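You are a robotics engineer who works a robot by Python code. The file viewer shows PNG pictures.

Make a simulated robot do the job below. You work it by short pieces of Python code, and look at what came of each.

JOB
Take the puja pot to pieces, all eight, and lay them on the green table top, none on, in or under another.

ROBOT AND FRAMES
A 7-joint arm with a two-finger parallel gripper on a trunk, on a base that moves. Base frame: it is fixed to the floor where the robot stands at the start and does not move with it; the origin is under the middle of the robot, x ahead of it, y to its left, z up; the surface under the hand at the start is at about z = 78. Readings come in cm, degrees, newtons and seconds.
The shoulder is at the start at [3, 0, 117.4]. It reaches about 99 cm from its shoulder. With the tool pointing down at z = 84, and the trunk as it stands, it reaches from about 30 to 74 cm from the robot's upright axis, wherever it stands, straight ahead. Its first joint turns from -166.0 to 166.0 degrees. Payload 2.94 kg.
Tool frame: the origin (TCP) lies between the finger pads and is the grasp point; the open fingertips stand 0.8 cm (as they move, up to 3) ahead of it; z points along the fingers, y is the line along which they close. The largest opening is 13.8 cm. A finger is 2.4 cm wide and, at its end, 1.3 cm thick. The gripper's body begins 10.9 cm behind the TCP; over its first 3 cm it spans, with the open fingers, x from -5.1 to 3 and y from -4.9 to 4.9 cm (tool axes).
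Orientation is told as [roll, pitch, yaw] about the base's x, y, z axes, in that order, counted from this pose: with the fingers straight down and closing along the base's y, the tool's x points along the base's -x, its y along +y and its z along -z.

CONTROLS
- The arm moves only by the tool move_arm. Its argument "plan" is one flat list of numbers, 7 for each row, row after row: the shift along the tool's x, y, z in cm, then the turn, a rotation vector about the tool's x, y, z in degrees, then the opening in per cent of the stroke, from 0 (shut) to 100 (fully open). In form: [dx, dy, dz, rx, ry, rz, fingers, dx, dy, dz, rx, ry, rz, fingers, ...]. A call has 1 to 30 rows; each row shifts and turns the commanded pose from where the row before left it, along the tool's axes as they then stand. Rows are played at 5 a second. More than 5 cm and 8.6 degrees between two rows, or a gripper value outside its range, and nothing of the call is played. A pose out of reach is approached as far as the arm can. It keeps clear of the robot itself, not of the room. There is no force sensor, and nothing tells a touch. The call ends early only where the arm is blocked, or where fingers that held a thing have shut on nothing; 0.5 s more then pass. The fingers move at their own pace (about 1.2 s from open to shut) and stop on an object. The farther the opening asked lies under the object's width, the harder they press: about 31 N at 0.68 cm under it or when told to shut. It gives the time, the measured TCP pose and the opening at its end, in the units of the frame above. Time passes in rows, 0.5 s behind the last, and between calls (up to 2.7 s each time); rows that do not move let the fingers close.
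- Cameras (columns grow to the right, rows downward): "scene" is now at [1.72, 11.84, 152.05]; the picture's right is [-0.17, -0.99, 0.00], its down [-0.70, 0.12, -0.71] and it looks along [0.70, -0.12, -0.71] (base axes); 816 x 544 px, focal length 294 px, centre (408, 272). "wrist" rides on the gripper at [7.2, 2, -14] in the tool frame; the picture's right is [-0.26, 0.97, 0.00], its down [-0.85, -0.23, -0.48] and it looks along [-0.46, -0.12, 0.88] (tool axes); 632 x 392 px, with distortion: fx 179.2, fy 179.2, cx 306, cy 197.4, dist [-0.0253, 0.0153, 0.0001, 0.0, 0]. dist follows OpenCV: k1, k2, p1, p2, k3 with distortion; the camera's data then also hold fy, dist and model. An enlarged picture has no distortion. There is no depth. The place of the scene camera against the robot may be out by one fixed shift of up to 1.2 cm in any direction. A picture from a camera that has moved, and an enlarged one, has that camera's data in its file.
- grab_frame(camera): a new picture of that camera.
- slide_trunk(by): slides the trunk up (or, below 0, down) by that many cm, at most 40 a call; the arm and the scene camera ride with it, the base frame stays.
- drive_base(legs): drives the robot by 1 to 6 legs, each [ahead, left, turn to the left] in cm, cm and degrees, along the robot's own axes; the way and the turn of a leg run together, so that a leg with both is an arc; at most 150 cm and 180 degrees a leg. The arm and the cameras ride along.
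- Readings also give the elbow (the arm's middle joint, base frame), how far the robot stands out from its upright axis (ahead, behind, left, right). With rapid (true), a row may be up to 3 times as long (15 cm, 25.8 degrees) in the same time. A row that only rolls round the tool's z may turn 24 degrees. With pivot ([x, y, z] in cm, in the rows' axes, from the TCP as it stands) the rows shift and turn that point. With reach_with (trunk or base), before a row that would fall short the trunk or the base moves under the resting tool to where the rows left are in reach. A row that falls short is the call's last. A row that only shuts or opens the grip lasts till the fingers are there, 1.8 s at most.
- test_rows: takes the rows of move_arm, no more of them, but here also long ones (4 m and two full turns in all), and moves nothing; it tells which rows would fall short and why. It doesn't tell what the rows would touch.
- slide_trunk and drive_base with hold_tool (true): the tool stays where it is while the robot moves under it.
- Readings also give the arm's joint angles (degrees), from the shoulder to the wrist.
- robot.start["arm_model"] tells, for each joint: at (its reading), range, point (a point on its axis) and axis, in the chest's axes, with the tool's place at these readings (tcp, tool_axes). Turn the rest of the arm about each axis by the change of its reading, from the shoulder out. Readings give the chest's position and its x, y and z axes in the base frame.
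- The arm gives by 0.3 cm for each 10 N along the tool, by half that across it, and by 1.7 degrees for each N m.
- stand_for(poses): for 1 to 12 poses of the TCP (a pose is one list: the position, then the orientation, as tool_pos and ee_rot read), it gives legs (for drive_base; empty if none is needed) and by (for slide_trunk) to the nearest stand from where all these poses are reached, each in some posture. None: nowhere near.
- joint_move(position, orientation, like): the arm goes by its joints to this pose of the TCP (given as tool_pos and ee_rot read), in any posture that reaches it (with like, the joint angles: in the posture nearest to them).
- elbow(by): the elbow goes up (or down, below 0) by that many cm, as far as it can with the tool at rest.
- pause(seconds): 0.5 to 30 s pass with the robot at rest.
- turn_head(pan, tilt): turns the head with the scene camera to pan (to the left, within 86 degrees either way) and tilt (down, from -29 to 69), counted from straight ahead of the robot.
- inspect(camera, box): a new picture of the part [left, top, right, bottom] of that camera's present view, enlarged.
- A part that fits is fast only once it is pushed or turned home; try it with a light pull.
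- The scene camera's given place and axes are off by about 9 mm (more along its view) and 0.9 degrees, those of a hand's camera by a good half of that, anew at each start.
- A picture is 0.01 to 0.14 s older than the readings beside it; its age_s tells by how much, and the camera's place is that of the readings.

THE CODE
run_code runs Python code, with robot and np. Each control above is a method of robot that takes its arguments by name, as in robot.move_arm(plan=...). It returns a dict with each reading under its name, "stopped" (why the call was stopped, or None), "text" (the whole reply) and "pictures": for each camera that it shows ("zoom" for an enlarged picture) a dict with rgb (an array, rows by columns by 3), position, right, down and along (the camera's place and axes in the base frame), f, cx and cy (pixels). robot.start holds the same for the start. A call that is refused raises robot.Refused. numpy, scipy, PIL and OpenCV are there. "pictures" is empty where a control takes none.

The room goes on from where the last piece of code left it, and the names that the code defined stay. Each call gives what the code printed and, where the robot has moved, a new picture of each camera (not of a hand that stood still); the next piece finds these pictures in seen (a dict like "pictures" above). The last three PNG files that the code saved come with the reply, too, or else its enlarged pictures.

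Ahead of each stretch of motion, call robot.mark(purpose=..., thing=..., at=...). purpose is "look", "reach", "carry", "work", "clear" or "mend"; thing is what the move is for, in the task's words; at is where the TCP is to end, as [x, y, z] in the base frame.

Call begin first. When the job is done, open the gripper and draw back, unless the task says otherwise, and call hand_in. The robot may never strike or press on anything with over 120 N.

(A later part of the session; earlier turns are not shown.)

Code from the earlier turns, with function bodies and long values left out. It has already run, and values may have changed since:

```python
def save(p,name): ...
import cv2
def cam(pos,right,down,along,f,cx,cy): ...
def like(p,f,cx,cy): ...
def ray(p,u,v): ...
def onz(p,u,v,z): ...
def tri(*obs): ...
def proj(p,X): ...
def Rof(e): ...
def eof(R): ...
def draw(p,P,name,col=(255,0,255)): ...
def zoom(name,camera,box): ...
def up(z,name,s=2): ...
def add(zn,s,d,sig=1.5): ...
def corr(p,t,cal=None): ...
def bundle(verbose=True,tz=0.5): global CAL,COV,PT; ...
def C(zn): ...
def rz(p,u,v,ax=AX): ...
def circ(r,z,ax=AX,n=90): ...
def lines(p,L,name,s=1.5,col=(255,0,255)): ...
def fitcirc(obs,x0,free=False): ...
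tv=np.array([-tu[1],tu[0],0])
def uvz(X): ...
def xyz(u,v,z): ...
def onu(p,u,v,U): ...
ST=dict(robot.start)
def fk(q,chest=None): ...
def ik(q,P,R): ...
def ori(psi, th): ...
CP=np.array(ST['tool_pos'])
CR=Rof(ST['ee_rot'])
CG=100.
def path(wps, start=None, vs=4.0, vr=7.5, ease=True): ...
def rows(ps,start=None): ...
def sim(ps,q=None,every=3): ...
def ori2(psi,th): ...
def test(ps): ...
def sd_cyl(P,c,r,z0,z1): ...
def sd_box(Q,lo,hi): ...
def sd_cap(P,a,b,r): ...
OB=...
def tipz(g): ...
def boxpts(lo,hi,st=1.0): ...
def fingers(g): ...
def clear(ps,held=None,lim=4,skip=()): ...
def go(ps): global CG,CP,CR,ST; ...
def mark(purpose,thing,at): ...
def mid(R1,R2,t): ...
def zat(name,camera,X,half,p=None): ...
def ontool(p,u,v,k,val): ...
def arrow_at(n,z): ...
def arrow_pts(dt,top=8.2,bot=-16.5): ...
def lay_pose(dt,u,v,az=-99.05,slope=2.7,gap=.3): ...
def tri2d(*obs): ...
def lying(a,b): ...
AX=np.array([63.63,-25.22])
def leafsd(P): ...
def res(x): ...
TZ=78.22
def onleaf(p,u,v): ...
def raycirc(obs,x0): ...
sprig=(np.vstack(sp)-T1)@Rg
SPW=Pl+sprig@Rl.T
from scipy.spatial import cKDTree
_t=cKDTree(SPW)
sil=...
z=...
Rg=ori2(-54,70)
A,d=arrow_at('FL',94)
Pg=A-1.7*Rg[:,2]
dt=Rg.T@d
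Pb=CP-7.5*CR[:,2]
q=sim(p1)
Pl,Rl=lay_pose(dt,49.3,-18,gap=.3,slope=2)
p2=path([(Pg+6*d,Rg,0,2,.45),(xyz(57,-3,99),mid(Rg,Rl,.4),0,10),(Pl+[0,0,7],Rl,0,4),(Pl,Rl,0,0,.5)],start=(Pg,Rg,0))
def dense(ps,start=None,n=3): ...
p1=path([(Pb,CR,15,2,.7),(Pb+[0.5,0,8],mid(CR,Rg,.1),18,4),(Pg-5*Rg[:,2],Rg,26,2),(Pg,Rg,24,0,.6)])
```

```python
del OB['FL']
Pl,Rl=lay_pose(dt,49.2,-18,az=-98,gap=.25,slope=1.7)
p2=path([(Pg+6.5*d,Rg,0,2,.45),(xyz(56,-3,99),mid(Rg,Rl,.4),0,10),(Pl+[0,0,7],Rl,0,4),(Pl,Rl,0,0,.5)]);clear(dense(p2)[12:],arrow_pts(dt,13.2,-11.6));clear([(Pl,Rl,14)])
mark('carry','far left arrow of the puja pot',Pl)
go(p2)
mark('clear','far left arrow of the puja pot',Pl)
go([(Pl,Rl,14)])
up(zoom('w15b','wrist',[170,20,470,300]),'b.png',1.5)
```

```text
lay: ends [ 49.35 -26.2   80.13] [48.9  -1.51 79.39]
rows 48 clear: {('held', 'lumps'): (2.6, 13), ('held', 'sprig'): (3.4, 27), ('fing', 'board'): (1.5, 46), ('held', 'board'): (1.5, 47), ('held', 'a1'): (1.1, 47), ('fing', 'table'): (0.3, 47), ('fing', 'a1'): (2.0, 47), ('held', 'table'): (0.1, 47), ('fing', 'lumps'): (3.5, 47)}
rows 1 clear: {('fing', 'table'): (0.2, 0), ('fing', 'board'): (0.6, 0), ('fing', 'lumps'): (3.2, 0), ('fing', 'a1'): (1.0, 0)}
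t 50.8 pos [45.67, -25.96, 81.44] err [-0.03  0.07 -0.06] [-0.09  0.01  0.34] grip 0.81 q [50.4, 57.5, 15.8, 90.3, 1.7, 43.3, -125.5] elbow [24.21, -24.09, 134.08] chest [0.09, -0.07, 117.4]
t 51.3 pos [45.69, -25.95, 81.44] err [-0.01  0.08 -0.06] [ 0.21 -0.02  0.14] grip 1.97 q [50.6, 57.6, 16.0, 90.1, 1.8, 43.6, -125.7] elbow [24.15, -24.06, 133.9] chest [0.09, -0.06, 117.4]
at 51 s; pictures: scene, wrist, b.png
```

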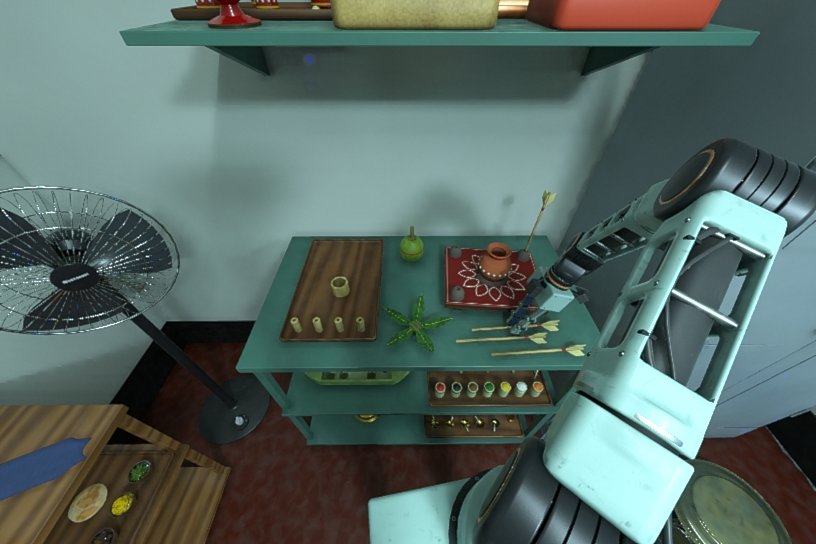

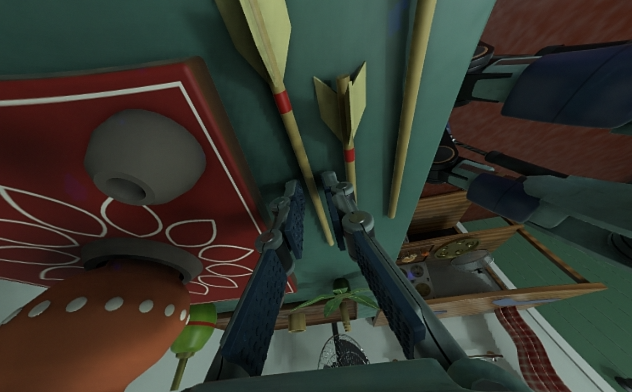

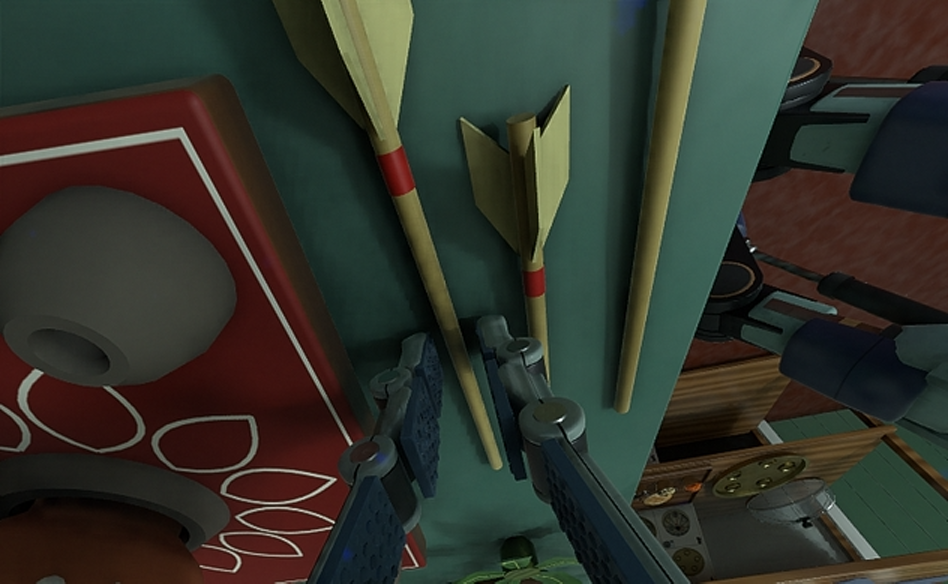

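```python
c1,c2=xyz(49.5,-31.1,TZ+.9),xyz(48.9,-6.3,TZ+.4);OB['a3']=lying(c1,c2)
prof=np.array([(2.7,82.3),(3.0,83.3),(4.56,84.8),(5.0,85.9),(5.05,86.8),(4.8,87.6),(4.0,89.3),(2.6,90.6),(2.6,91.6),(3.45,92.8)])
pz=np.linspace(82.3,92.8,40);pr=np.interp(pz,prof[:,1],prof[:,0])
def potsd(P,c=AX,dz=0):
    r=np.linalg.norm(P[:,:2]-c,axis=1);return np.hypot(np.maximum(r[:,None]-pr,0),P[:,2:3]-dz-pz).min(1)
OB['pot']=potsd
Rg=ori2(-70,25);Gp=np.r_[AX,86.5];Pg=Gp-0.4*Rg[:,2]
p1=path([(CP+[0,0,7],CR,14,3),(xyz(57,-13,100),mid(CR,Rg,.6),70,6),(Pg-8.5*Rg[:,2]+[0,0,3.5],Rg,92,5),(Pg,Rg,88,0,.7)]);clear(dense(p1));q=sim(p1);test(p1)
Rl=ori2(-54,25);Pl=xyz(67.3,10.3,TZ+86.5-82.28)-.4*Rl[:,2]
pot=(np.vstack([circ(r,z,AX,20) for r,z in prof])-Pg)@Rg
p2=path([(Pg+[0,0,6.5],Rg,60,3,.6),(np.r_[Pl[:2],Pg[2]+6.5],Rl,60,7),(Pl,Rl,60,0,.55)],start=(Pg,Rg,60));clear([(P,R,72) for P,R,g in p2[1:]],pot,skip=['pot']);sim(p2,q);test(p1+p2);clear([(Pl,Rl,88)])
print('cam',Pg+Rg@[6.9,1.45,-12.6])
```

```text
rows 39 clear: {('fing', 'table'): (0.9, 0), ('fing', 'board'): (0.6, 0), ('fing', 'lumps'): (3.5, 0), ('fing', 'a1'): (1.0, 0), ('fing', 'a3'): (0.6, 0), ('fing', 'pot'): (0.9, 38)}
0 [  51.   55.   16.   91.    2.   45. -125.] tcp [ 49. -19.  83.] elb [ 27. -20. 135.] wr [ 50. -27. 109.] 
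3 [  41.   40.   14.   95.   -4.   47. -118.] tcp [ 53. -16.  94.] elb [ 26. -12. 143.] wr [ 52. -19. 121.] 
6 [  22.   36.    7.   92.  -21.   46. -106.] tcp [ 59. -13.  99.] elb [ 27.  -5. 144.] wr [ 56.  -7. 126.] 
9 [ 12.  48.  -1.  85. -34.  39. -97.] tcp [ 66. -13.  93.] elb [ 32.  -1. 139.] wr [ 60.  -3. 118.] 
12 [ 13.  56.  -2.  81. -35.  34. -96.] tcp [ 67. -15.  87.] elb [ 35.  -2. 135.] wr [ 61.  -5. 112.] 
test(x1): every row is in reach
rows 13 clear: {('held', 'board'): (3.5, 0), ('fing', 'coconut'): (3.6, 12), ('fing', 'sprig'): (2.0, 12), ('held', 'table'): (0.0, 12), ('held', 'coconut'): (3.6, 12), ('fing', 'table'): (2.3, 12), ('held', 'sprig'): (3.6, 11)}
0 [ 13.  55.  -2.  81. -35.  35. -97.] tcp [ 67. -15.  88.] elb [ 34.  -2. 135.] wr [ 61.  -5. 113.] 
3 [ 10.  49.   0.  83. -34.  39. -98.] tcp [ 67. -10.  93.] elb [ 32.  -0. 139.] wr [ 61.  -1. 118.] 
6 [  0.  48.   1.  84. -36.  41. -94.] tcp [67.  1. 93.] elb [ 32.   5. 139.] wr [ 60.  10. 118.] 
9 [ -7.  53.   2.  80. -38.  41. -90.] tcp [67. 10. 90.] elb [ 33.   9. 136.] wr [ 59.  18. 115.] 
12 [ -9.  60.   0.  78. -39.  37. -86.] tcp [67. 10. 84.] elb [ 34.  11. 132.] wr [ 59.  19. 109.] 
13 [ -9.  61.  -0.  77. -40.  36. -86.] tcp [67. 10. 83.] elb [ 35.  11. 132.] wr [ 59.  19. 107.] 
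test(x1): every row is in reach
rows 1 clear: {('fing', 'table'): (3.0, 0), ('fing', 'board'): (3.7, 0), ('fing', 'coconut'): (3.5, 0), ('fing', 'sprig'): (2.0, 0)}
cam [ 62.53 -26.43 101.2 ]
at 51 s; pictures: scene, wrist
```

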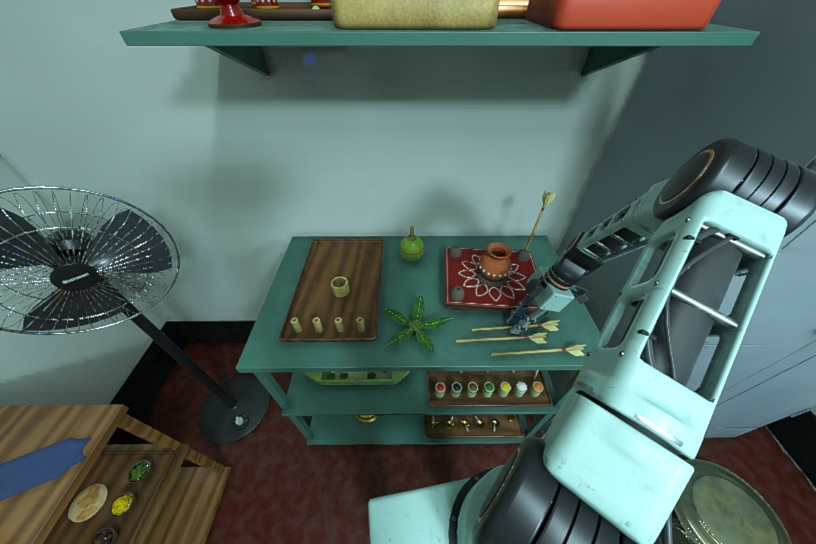

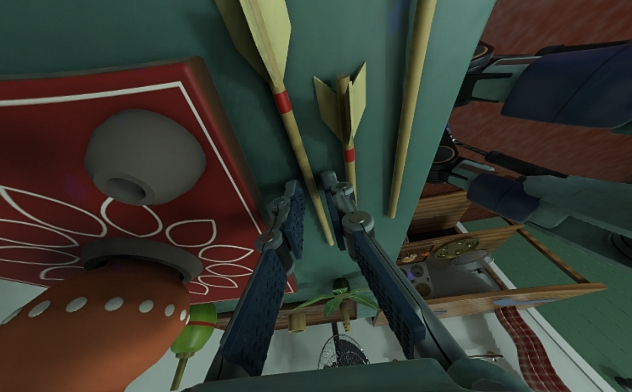

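```python
Rg=ori2(-70,27);Pg=Gp-0.4*Rg[:,2]
p1=path([(CP+[0,0,7.5],CR,14,3),(xyz(57,-13,100),mid(CR,Rg,.6),70,6),(Pg-8.5*Rg[:,2]+[0,0,3.5],Rg,92,5),(Pg,Rg,88,0,.7)]);clear(dense(p1))
mark('reach','clay pot',Pg)
go(p1)
def gam(z,g): z=dict(z);z['rgb']=(255*(z['rgb']/255.)**g).astype(np.uint8);return z
up(gam(zat('w16','wrist',np.r_[AX,92],110),.45),'a.png',2)
```

```text
rows 42 clear: {('fing', 'table'): (0.9, 0), ('fing', 'board'): (0.6, 0), ('fing', 'lumps'): (3.5, 0), ('fing', 'a1'): (1.0, 0), ('fing', 'a3'): (0.6, 0), ('fing', 'pot'): (1.0, 41)}
t 54.5 pos [63.66, -24.89, 86.76] err [ 0.09  0.16 -0.1 ] [0.09 0.03 0.3 ] grip 12.13 q [11.5, 56.4, -3.0, 81.1, -37.9, 33.2, -92.7] elbow [34.0, -6.6, 134.5] chest [0.1, -0.07, 117.4]
at 55 s; pictures: scene, wrist, a.png
```

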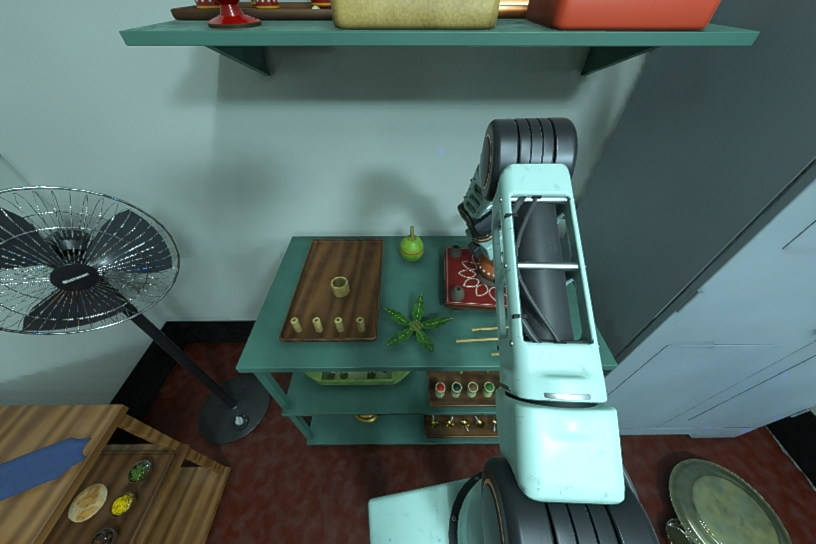

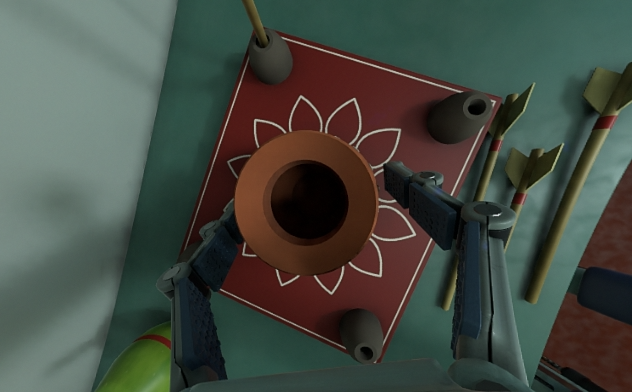

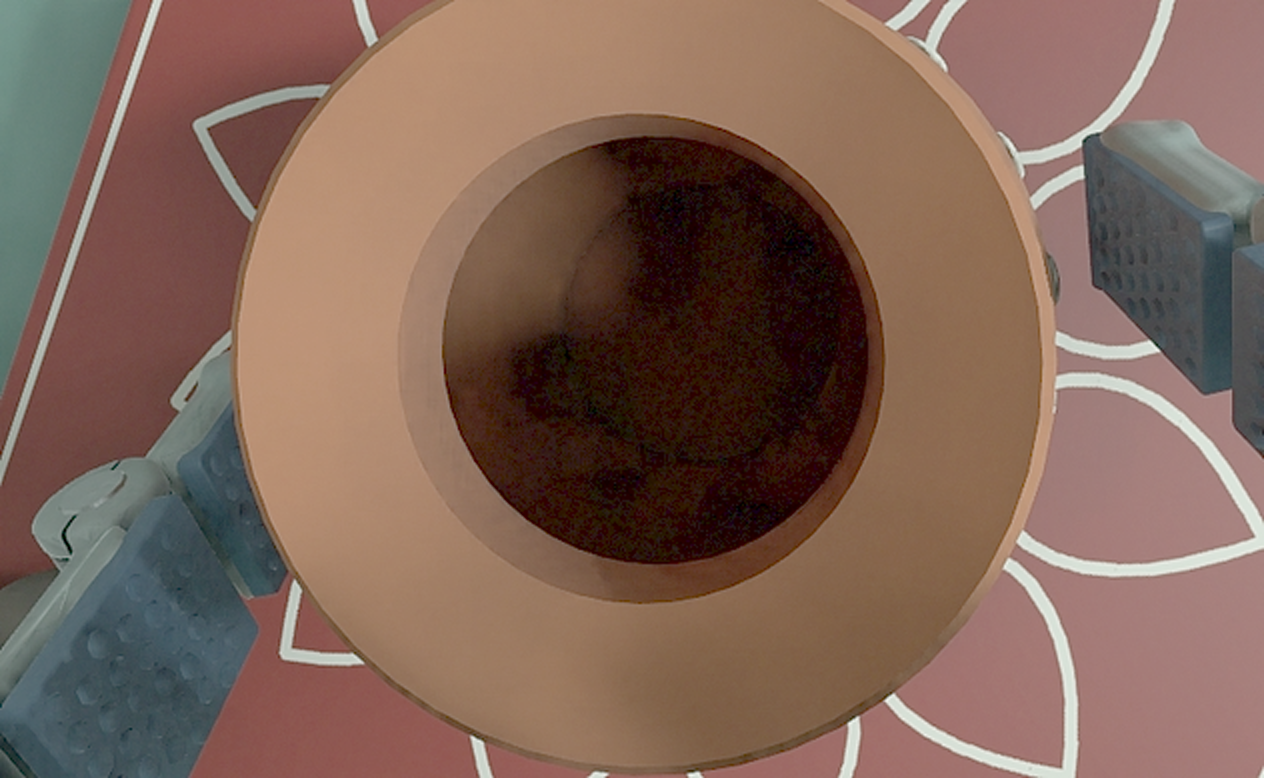

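```python
def stack(camera,X,half,n=8):
    fr=[zat('tmp',camera,X,half) for _ in range(n)];z=dict(fr[0]);z['f32']=np.mean([f['rgb'] for f in fr],0);return z
z=stack('wrist',np.r_[AX,88],75)
im=cv2.GaussianBlur(z['f32'],(0,0),1.2);z['rgb']=(255*np.clip(im/40,0,1)**.6).astype(np.uint8);up(z,'a.png',1.5)
go([(Pg,Rg,75),(Pg,Rg,64)])
assert 9.2<ST['grip_width']<10.6
Rl=ori2(-54,27);Pl=xyz(67.5,10.3,TZ+86.5-82.28)-.4*Rl[:,2]
p2=path([(Pg+[0,0,6.5],Rg,64,3,.6),(np.r_[Pl[:2],Pg[2]+6.5],Rl,64,7),(Pl,Rl,64,0,.55)])
print([np.round(uvz(p[0]),1) for p in p2])
mark('carry','clay pot',Pl)
go(path([(Pg+[0,0,4],Rg,64)],vs=1.5))
up(zoom('w17','wrist',[150,20,510,370]),'b.png',1.5)
```

```text
t 55.9 pos [63.63, -24.87, 86.8] err [ 0.06  0.18 -0.06] [0.09 0.03 0.3 ] grip 9.93 q [11.4, 56.3, -3.1, 81.2, -37.9, 33.2, -92.7] elbow [34.0, -6.6, 134.5] chest [0.08, -0.07, 117.4]
[array([ 66.7, -14.7,  88. ]), array([ 66.7, -14.7,  90.3]), array([ 66.7, -13.8,  92.8]), array([ 66.8, -10.3,  93.4]), array([66.9, -6.4, 93.4]), array([67. , -2.6, 93.4]), array([67.1,  1.2, 93.4]), array([67.2,  5. , 93.3]), array([67.3,  8.2, 92.3]), array([67.4, 10. , 90.3]), array([67.4, 10.4, 88.1]), array([67.4, 10.4, 86. ]), array([67.4, 10.4, 83.9]), array([67.4, 10.4, 82.8])]
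t 57.3 pos [63.73, -24.87, 90.7] err [ 0.16  0.18 -0.16] [0.28 0.1  0.3 ] grip 9.93 q [12.5, 51.7, -1.4, 82.2, -36.9, 36.5, -95.3] elbow [32.49, -6.79, 137.23] chest [0.11, -0.08, 117.4]
at 57 s; pictures: scene, wrist, a.png, b.png
```

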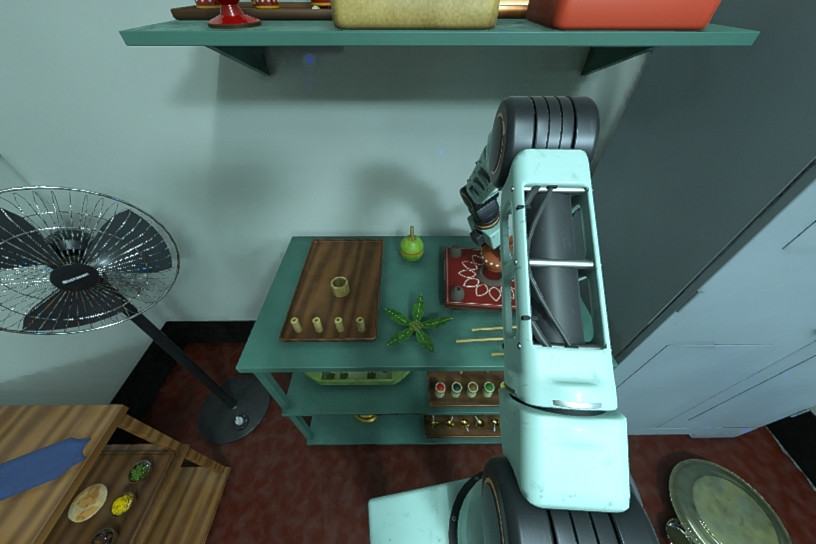

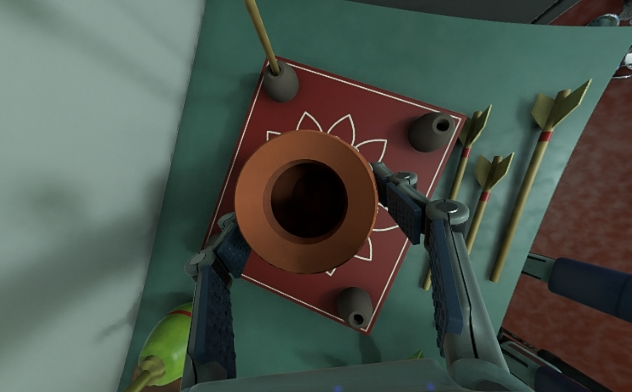

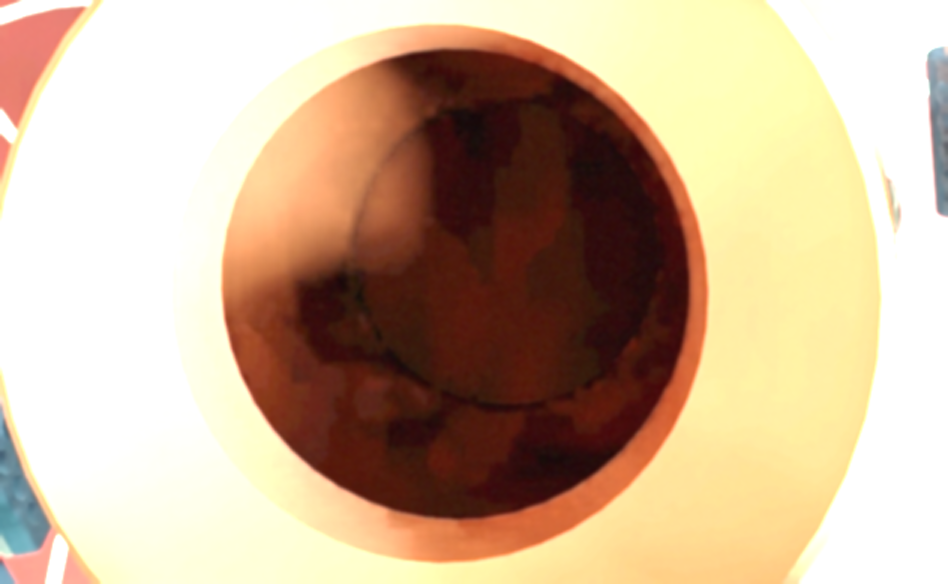

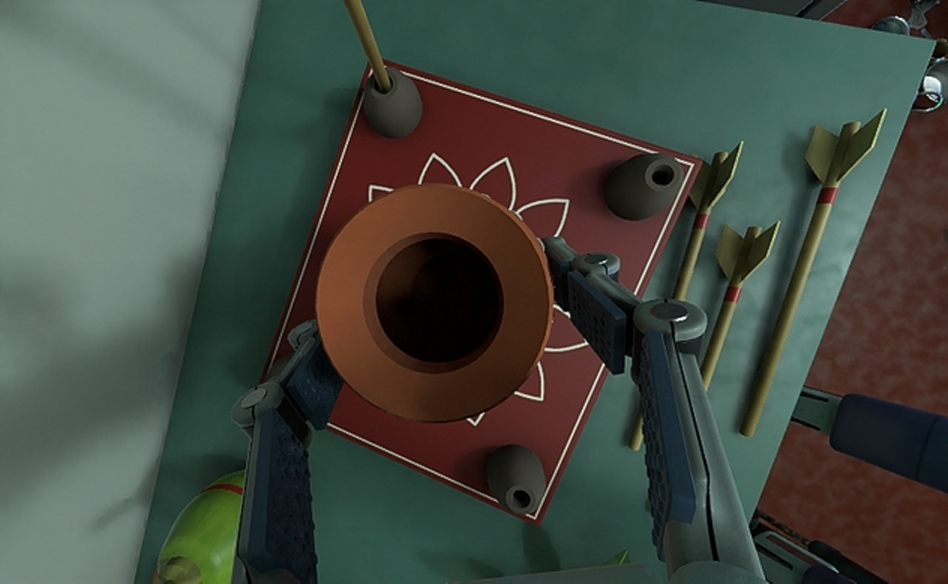

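```python
del OB['pot']
pot=(np.vstack([circ(r,z,AX,20) for r,z in prof])-Pg)@Rg
p2=path([(CP+3*tv+[0,0,2.5],mid(Rg,Rl,.1),64,3),(np.r_[Pl[:2],Pg[2]+6],Rl,64,7),(Pl,Rl,64,0,.55)]);clear([(P,R,72) for P,R,g in dense(p2)],pot)
go(p2)
up(zat('s18','scene',np.r_[AX,83],34),'a.png',1.5)
up(gam(zat('w18','wrist',np.r_[AX,83],110),.7),'b.png',1.5)
```

```text
rows 36 clear: {('fing', 'coconut'): (3.4, 35), ('held', 'table'): (0.0, 35), ('held', 'coconut'): (3.4, 35), ('fing', 'sprig'): (2.1, 35), ('held', 'sprig'): (3.8, 34), ('fing', 'table'): (2.3, 35)}
t 60.1 pos [68.17, -0.11, 82.88] err [-0.    0.19  0.08] [0.16 0.12 0.3 ] grip 9.93 q [-10.6, 61.7, -1.7, 77.7, -41.2, 35.2, -83.3] elbow [35.76, 5.83, 131.41] chest [0.1, -0.07, 117.41]
at 60 s; pictures: scene, wrist, a.png, b.png
```

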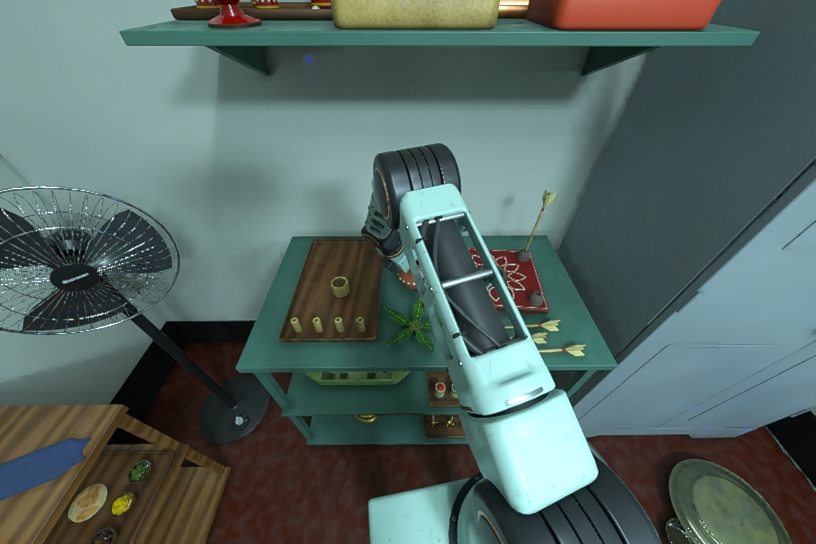

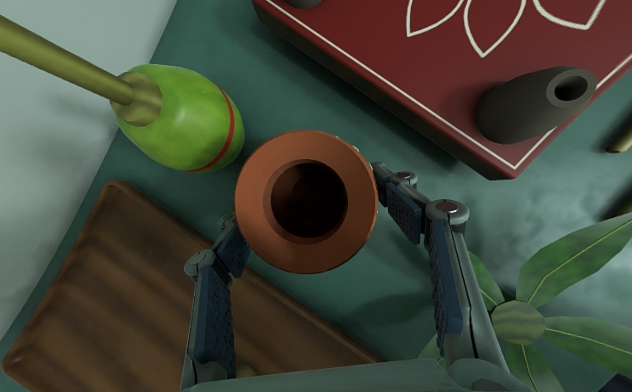

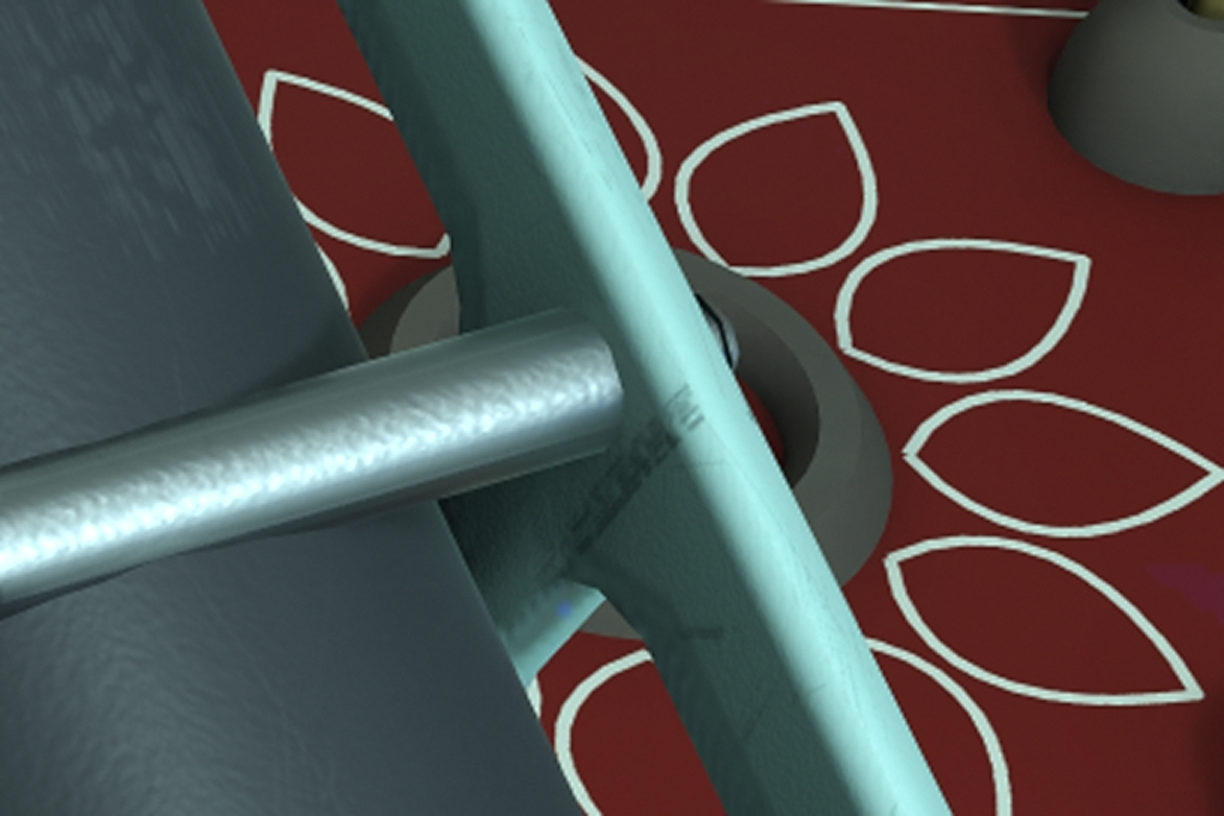

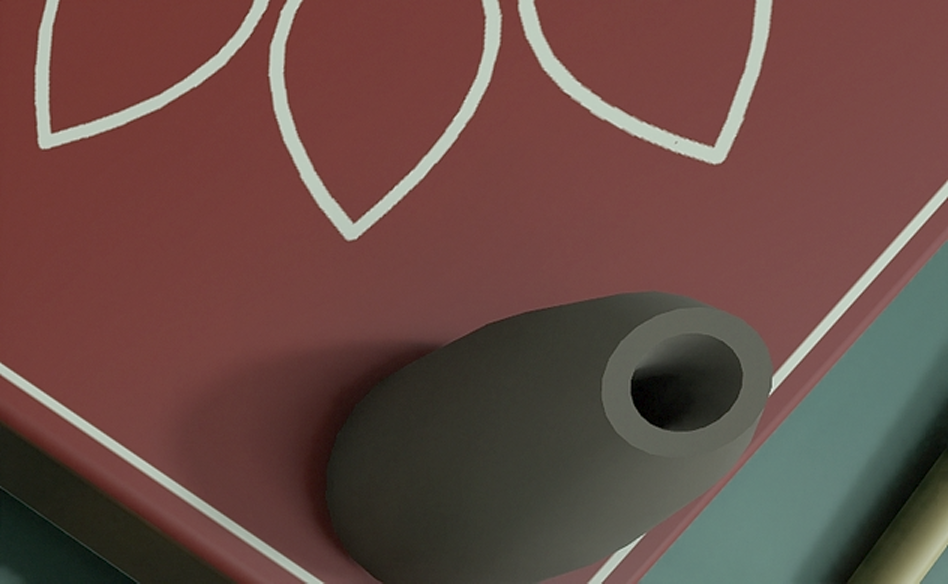

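```python
Pl=Pl-[0,0,.2]
mark('clear','clay pot',Pl)
go([(Pl,Rl,64),(Pl,Rl,75),(Pl,Rl,88)])
PC=(Pl+.4*Rl[:,2])[:2];OB['pot']=lambda P:potsd(P,PC,TZ-82.28)
OB['ring']=lambda P:sd_cyl(P,AX,4.9,82,83.6)
Rg=ori2(-75,70);A,d=arrow_at('FR',99);Pg=A-1.7*Rg[:,2];dt=Rg.T@d
p1=path([(CP+[0,0,11]-2*CR[:,2],mid(CR,Rg,.1),88,3),(Pg-14*Rg[:,2]-[0,0,2],mid(CR,Rg,.85),35,6),(Pg-4*Rg[:,2],Rg,26,2),(Pg,Rg,24,0,.6)]);clear(dense(p1));q=sim(p1)
Pl,Rl=lay_pose(dt,62,-35.7,az=173,gap=.3,slope=2.7)
p2=path([(Pg+6.5*d,Rg,0,2,.45),(xyz(66,-30,101),mid(Rg,Rl,.45),0,6),(Pl+[0,0,7],Rl,0,3),(Pl,Rl,0,0,.5)],start=(Pg,Rg,0),vr=8.3);clear(p2[4:],arrow_pts(dt),skip=['FR'],lim=7);sim(p2,q);test(p1+p2);clear([(Pl,Rl,20)])
```

```text
t 61.1 pos [68.19, -0.21, 82.49] err [ 0.02  0.09 -0.11] [0.11 0.19 0.25] grip 12.15 q [-10.6, 62.1, -1.7, 77.4, -41.2, 35.2, -83.3] elbow [35.83, 6.02, 131.5] chest [0.09, -0.07, 117.41]
rows 45 clear: {('fing', 'table'): (3.4, 0), ('fing', 'board'): (3.8, 0), ('fing', 'coconut'): (3.4, 0), ('fing', 'sprig'): (2.2, 0), ('fing', 'pot'): (1.0, 0), ('fing', 'FR'): (1.1, 42)}
0 [-11.  60.  -2.  79. -41.  36. -83.] tcp [67. 11. 85.] elb [ 34.  12. 133.] wr [ 58.  20. 109.] 
3 [-14.  48.  -4.  83. -42.  45. -82.] tcp [67. 10. 96.] elb [ 30.  12. 139.] wr [ 57.  21. 118.] 
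6 [-18.  48. -17.  88. -52.  43. -70.] tcp [68. -1. 99.] elb [ 29.  13. 139.] wr [ 57.  15. 117.] 
9 [-19.  53. -29.  89. -62.  41. -57.] tcp [ 69. -13. 102.] elb [ 31.  13. 137.] wr [ 58.   9. 115.] 
12 [-11.  65. -34.  77. -65.  40. -52.] tcp [ 73. -23. 101.] elb [ 35.  10. 130.] wr [ 62.   0. 110.] 
14 [ -7.  68. -34.  72. -65.  39. -54.] tcp [ 74. -26. 100.] elb [ 37.   8. 128.] wr [ 64.  -3. 109.] 
lay: ends [ 53.81 -35.99  80.3 ] [ 78.47 -35.11  79.14]
rows 19 clear: {('held', 'board'): (3.9, 18), ('held', 'lumps'): (1.7, 9), ('fing', 'board'): (3.7, 18), ('fing', 'table'): (0.4, 18), ('fing', 'lumps'): (5.5, 18), ('held', 'table'): (0.1, 18), ('held', 'a3'): (4.1, 18), ('body', 'cab'): (6.9, 18), ('body', 'lumps'): (7.0, 18)}
0 [ -7.  67. -34.  73. -65.  39. -54.] tcp [ 74. -26. 100.] elb [ 36.   8. 129.] wr [ 64.  -3. 110.] 
3 [ -6.  60. -32.  73. -62.  41. -60.] tcp [ 74. -27. 105.] elb [ 35.   7. 133.] wr [ 64.  -3. 115.] 
6 [  1.  57. -25.  70. -47.  47. -58.] tcp [ 70. -28. 104.] elb [ 35.   3. 134.] wr [ 65.  -6. 119.] 
9 [ 10.  55. -19.  67. -33.  50. -54.] tcp [ 67. -30. 101.] elb [ 34.  -1. 136.] wr [ 65. -11. 121.] 
12 [ 20.  54. -13.  66. -20.  49. -50.] tcp [ 65. -31.  98.] elb [ 33.  -6. 136.] wr [ 63. -19. 122.] 
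15 [ 32.  55.  -6.  66.  -6.  46. -47.] tcp [ 63. -33.  94.] elb [ 32. -12. 135.] wr [ 60. -27. 120.] 
18 [ 44.  59.   2.  68.   7.  41. -46.] tcp [ 62. -35.  89.] elb [ 30. -18. 133.] wr [ 55. -35. 115.] 
21 [ 48.  65.   5.  66.  10.  36. -48.] tcp [ 62. -36.  83.] elb [ 30. -21. 129.] wr [ 54. -36. 109.] 
22 [ 48.  67.   5.  66.  10.  36. -48.] tcp [ 62. -36.  82.] elb [ 30. -21. 129.] wr [ 54. -36. 108.] 
test(x2): every row is in reach
rows 1 clear: {('fing', 'table'): (0.3, 0), ('fing', 'board'): (2.3, 0)}
at 61 s; pictures: scene, wrist
```

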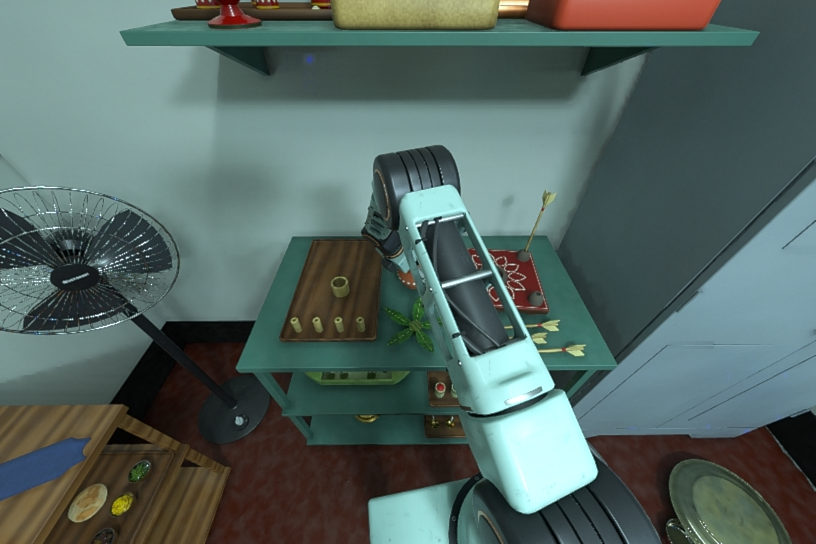

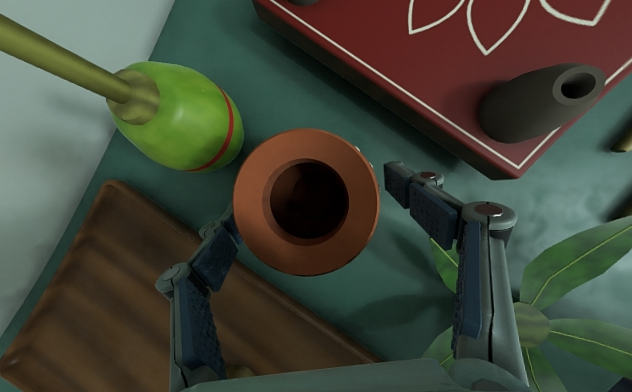

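```python
mark('reach','far right arrow of the puja pot',Pg)
go(p1+[(Pg,Rg,0)])
up(zoom('w19a','wrist',[200,80,440,300]),'a.png',1.5)
up(gam(zat('w19b','wrist',np.r_[AX,83],110),.7),'b.png',2)
```

```text
t 65.2 pos [69.15, -37.34, 99.64] err [0.02 0.1  0.06] [ 0.22 -0.44  0.42] grip 0.82 q [-6.9, 67.2, -33.5, 72.6, -66.3, 38.2, -52.9] elbow [37.34, 2.36, 128.46] chest [0.11, -0.06, 117.41]
at 65 s; pictures: scene, wrist, a.png, b.png
```

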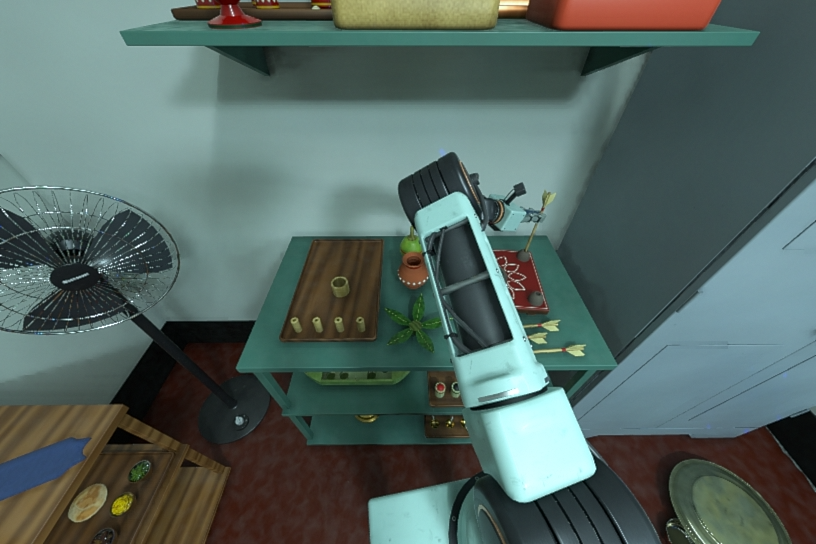

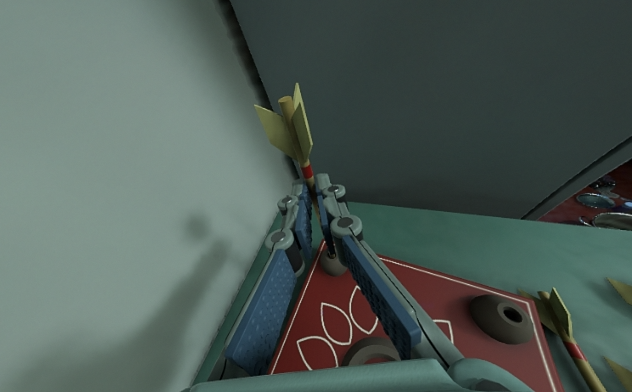

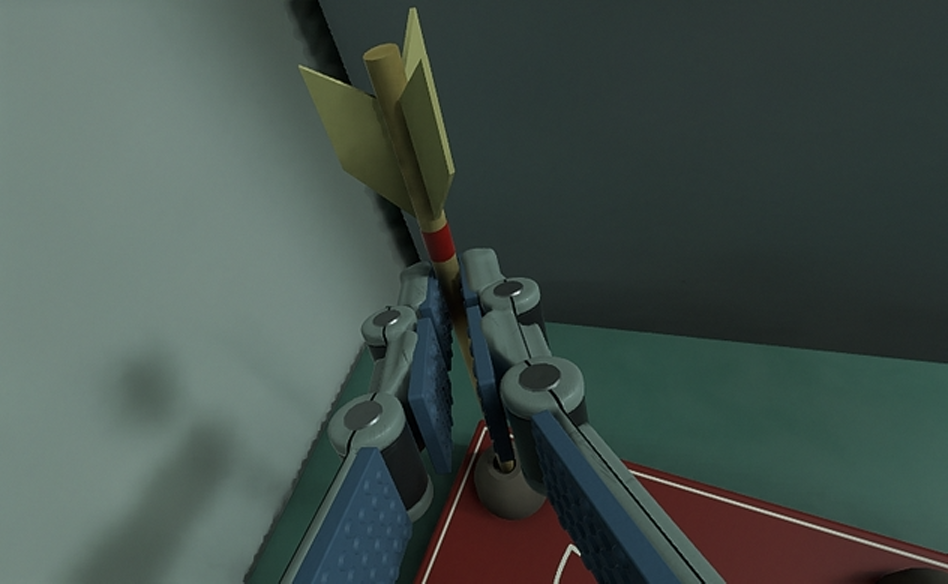

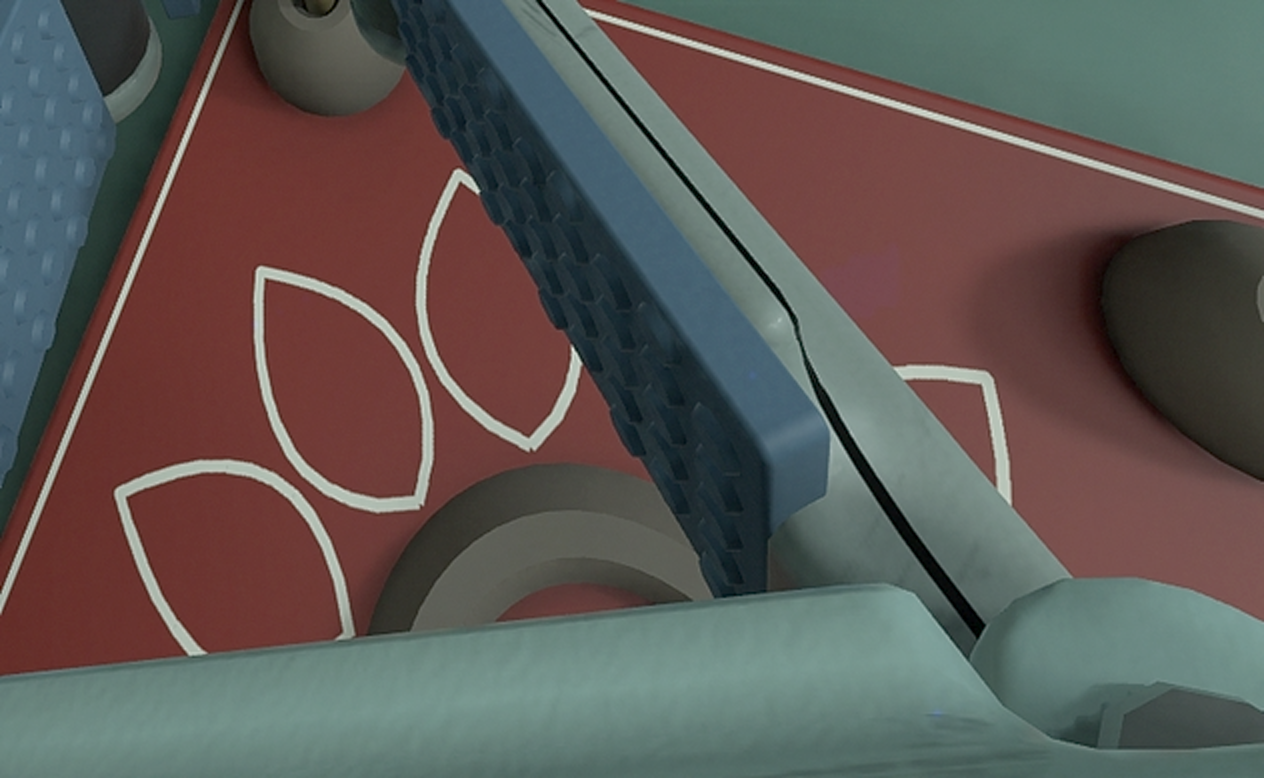

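```python
del OB['FR']
Pl,Rl=lay_pose(dt,62.5,-35.5,az=171,gap=.3,slope=2.7)
p2=path([(Pg+6.5*d,Rg,0,2,.45),(xyz(66,-30,101.5),mid(Rg,Rl,.45),0,6),(Pl+[0,0,7],Rl,0,3),(Pl,Rl,0,0,.5)],vr=8.3);clear(dense(p2)[10:],arrow_pts(dt))
mark('carry','far right arrow of the puja pot',Pl)
go(p2)
mark('clear','far right arrow of the puja pot',Pl)
go([(Pl,Rl,20)])
up(zat('s20','scene',np.r_[AX,83],60),'a.png',1.5)
up(zoom('s20b','scene',[365,215,605,375]),'b.png',1.5)
```

```text
lay: ends [ 54.31 -35.51  80.3 ] [ 78.98 -35.49  79.14]
rows 62 clear: {('held', 'lumps'): (2.2, 34), ('fing', 'table'): (0.4, 61), ('held', 'table'): (0.1, 61), ('fing', 'board'): (3.4, 60)}
t 70.4 pos [56.0, -44.58, 81.49] err [ 0.34  0.24 -0.06] [0.01 0.04 0.23] grip 0.82 q [46.6, 67.2, 5.0, 64.5, 9.1, 35.7, -44.5] elbow [26.65, -24.76, 128.15] chest [0.1, -0.08, 117.41]
t 71.1 pos [56.0, -44.57, 81.49] err [ 0.34  0.25 -0.06] [0.01 0.04 0.23] grip 2.78 q [46.5, 67.2, 5.0, 64.5, 9.1, 35.7, -44.5] elbow [26.65, -24.76, 128.15] chest [0.09, -0.07, 117.41]
at 71 s; pictures: scene, wrist, a.png, b.png
```

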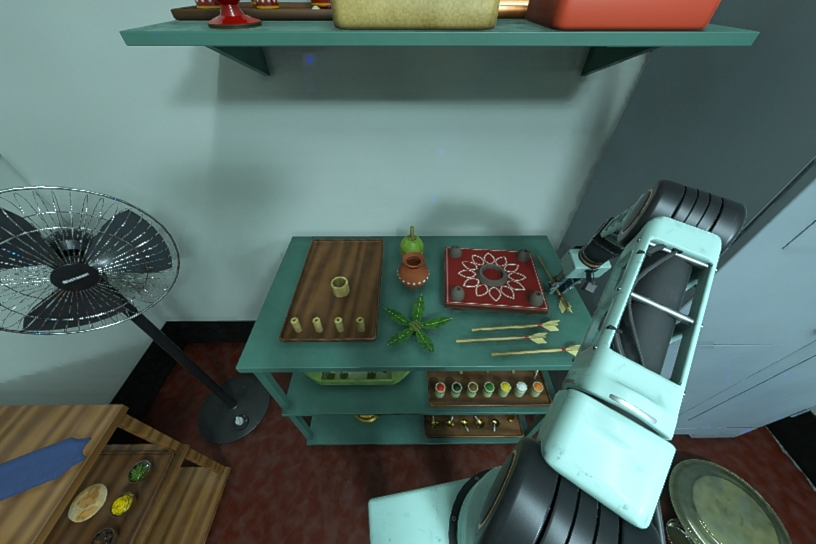

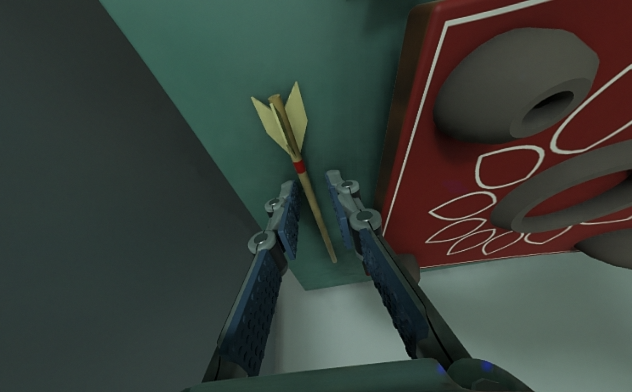

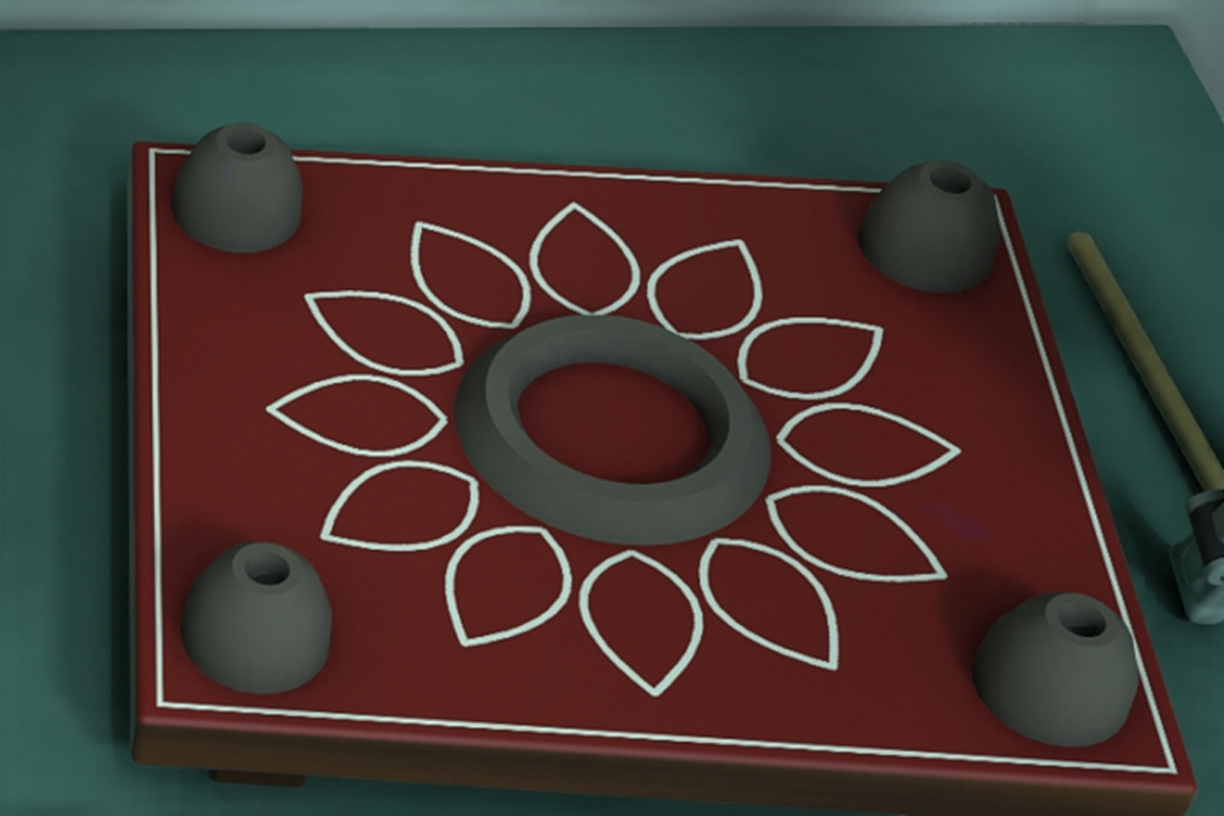

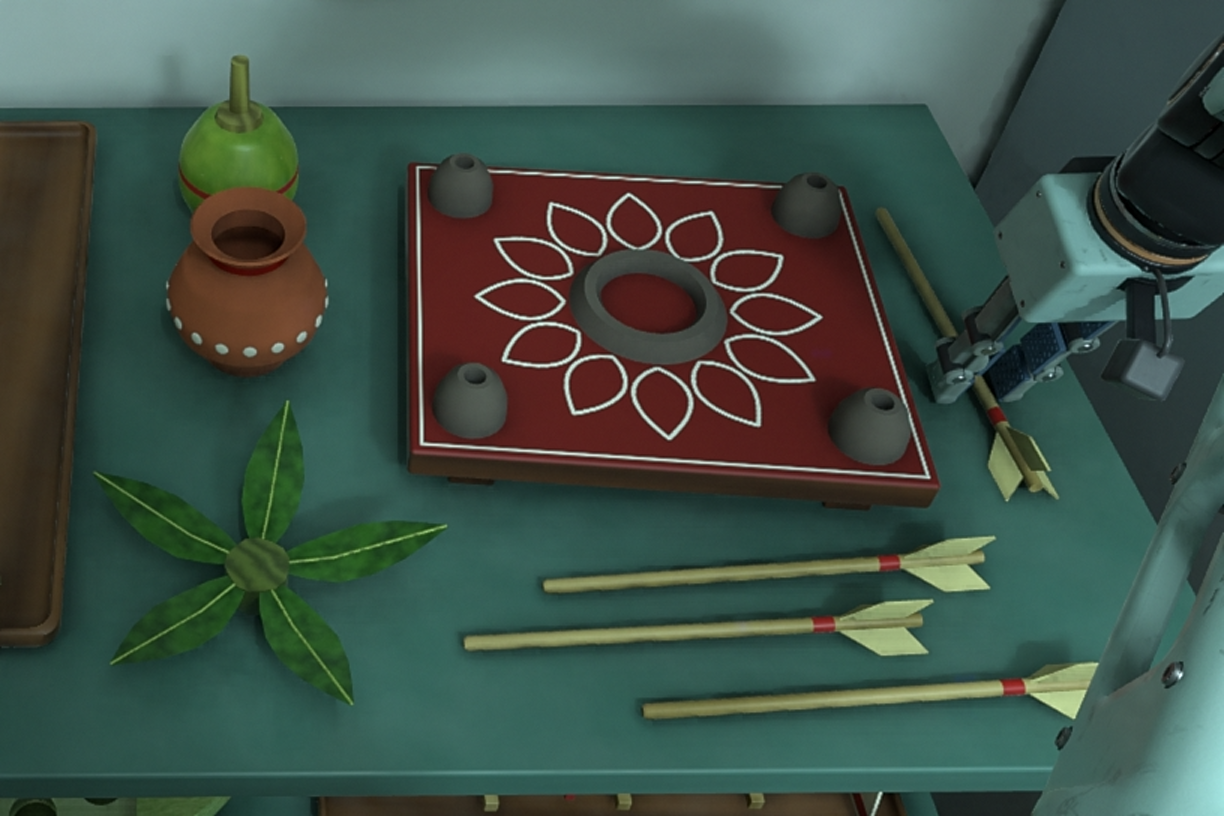

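```python
Pe=xyz(50,-24,104);Re=ori(-9,5)
p3=path([(CP+[0,0,8],CR,20,3),(Pe,Re,100)]);clear(dense(p3),lim=6)
mark('clear','far right arrow of the puja pot',Pe)
go(p3)
up(zoom('s21','scene',[365,215,605,375]),'a.png',1.5)
up(zoom('w21','wrist',[140,20,600,305]),'b.png',2)
w=C('w21');print([ (n,np.round(proj(w,PT[n])*2)) for n in('bNL','bNR','bFL','bFR')])
```

```text
rows 27 clear: {('fing', 'table'): (0.9, 0), ('fing', 'board'): (2.1, 0), ('fing', 'lumps'): (5.0, 0)}
t 73.4 pos [45.68, -31.47, 103.94] err [ 0.08  0.1  -0.06] [-0.13 -0.18  0.19] grip 13.76 q [37.1, 27.9, -0.7, 95.8, 3.5, 51.7, -30.9] elbow [18.66, -11.84, 147.4] chest [0.09, -0.08, 117.4]
[('bNL', array([848., 303.])), ('bNR', array([432., 373.])), ('bFL', array([782., 569.])), ('bFR', array([485., 607.]))]
at 73 s; pictures: scene, wrist, a.png, b.png
```

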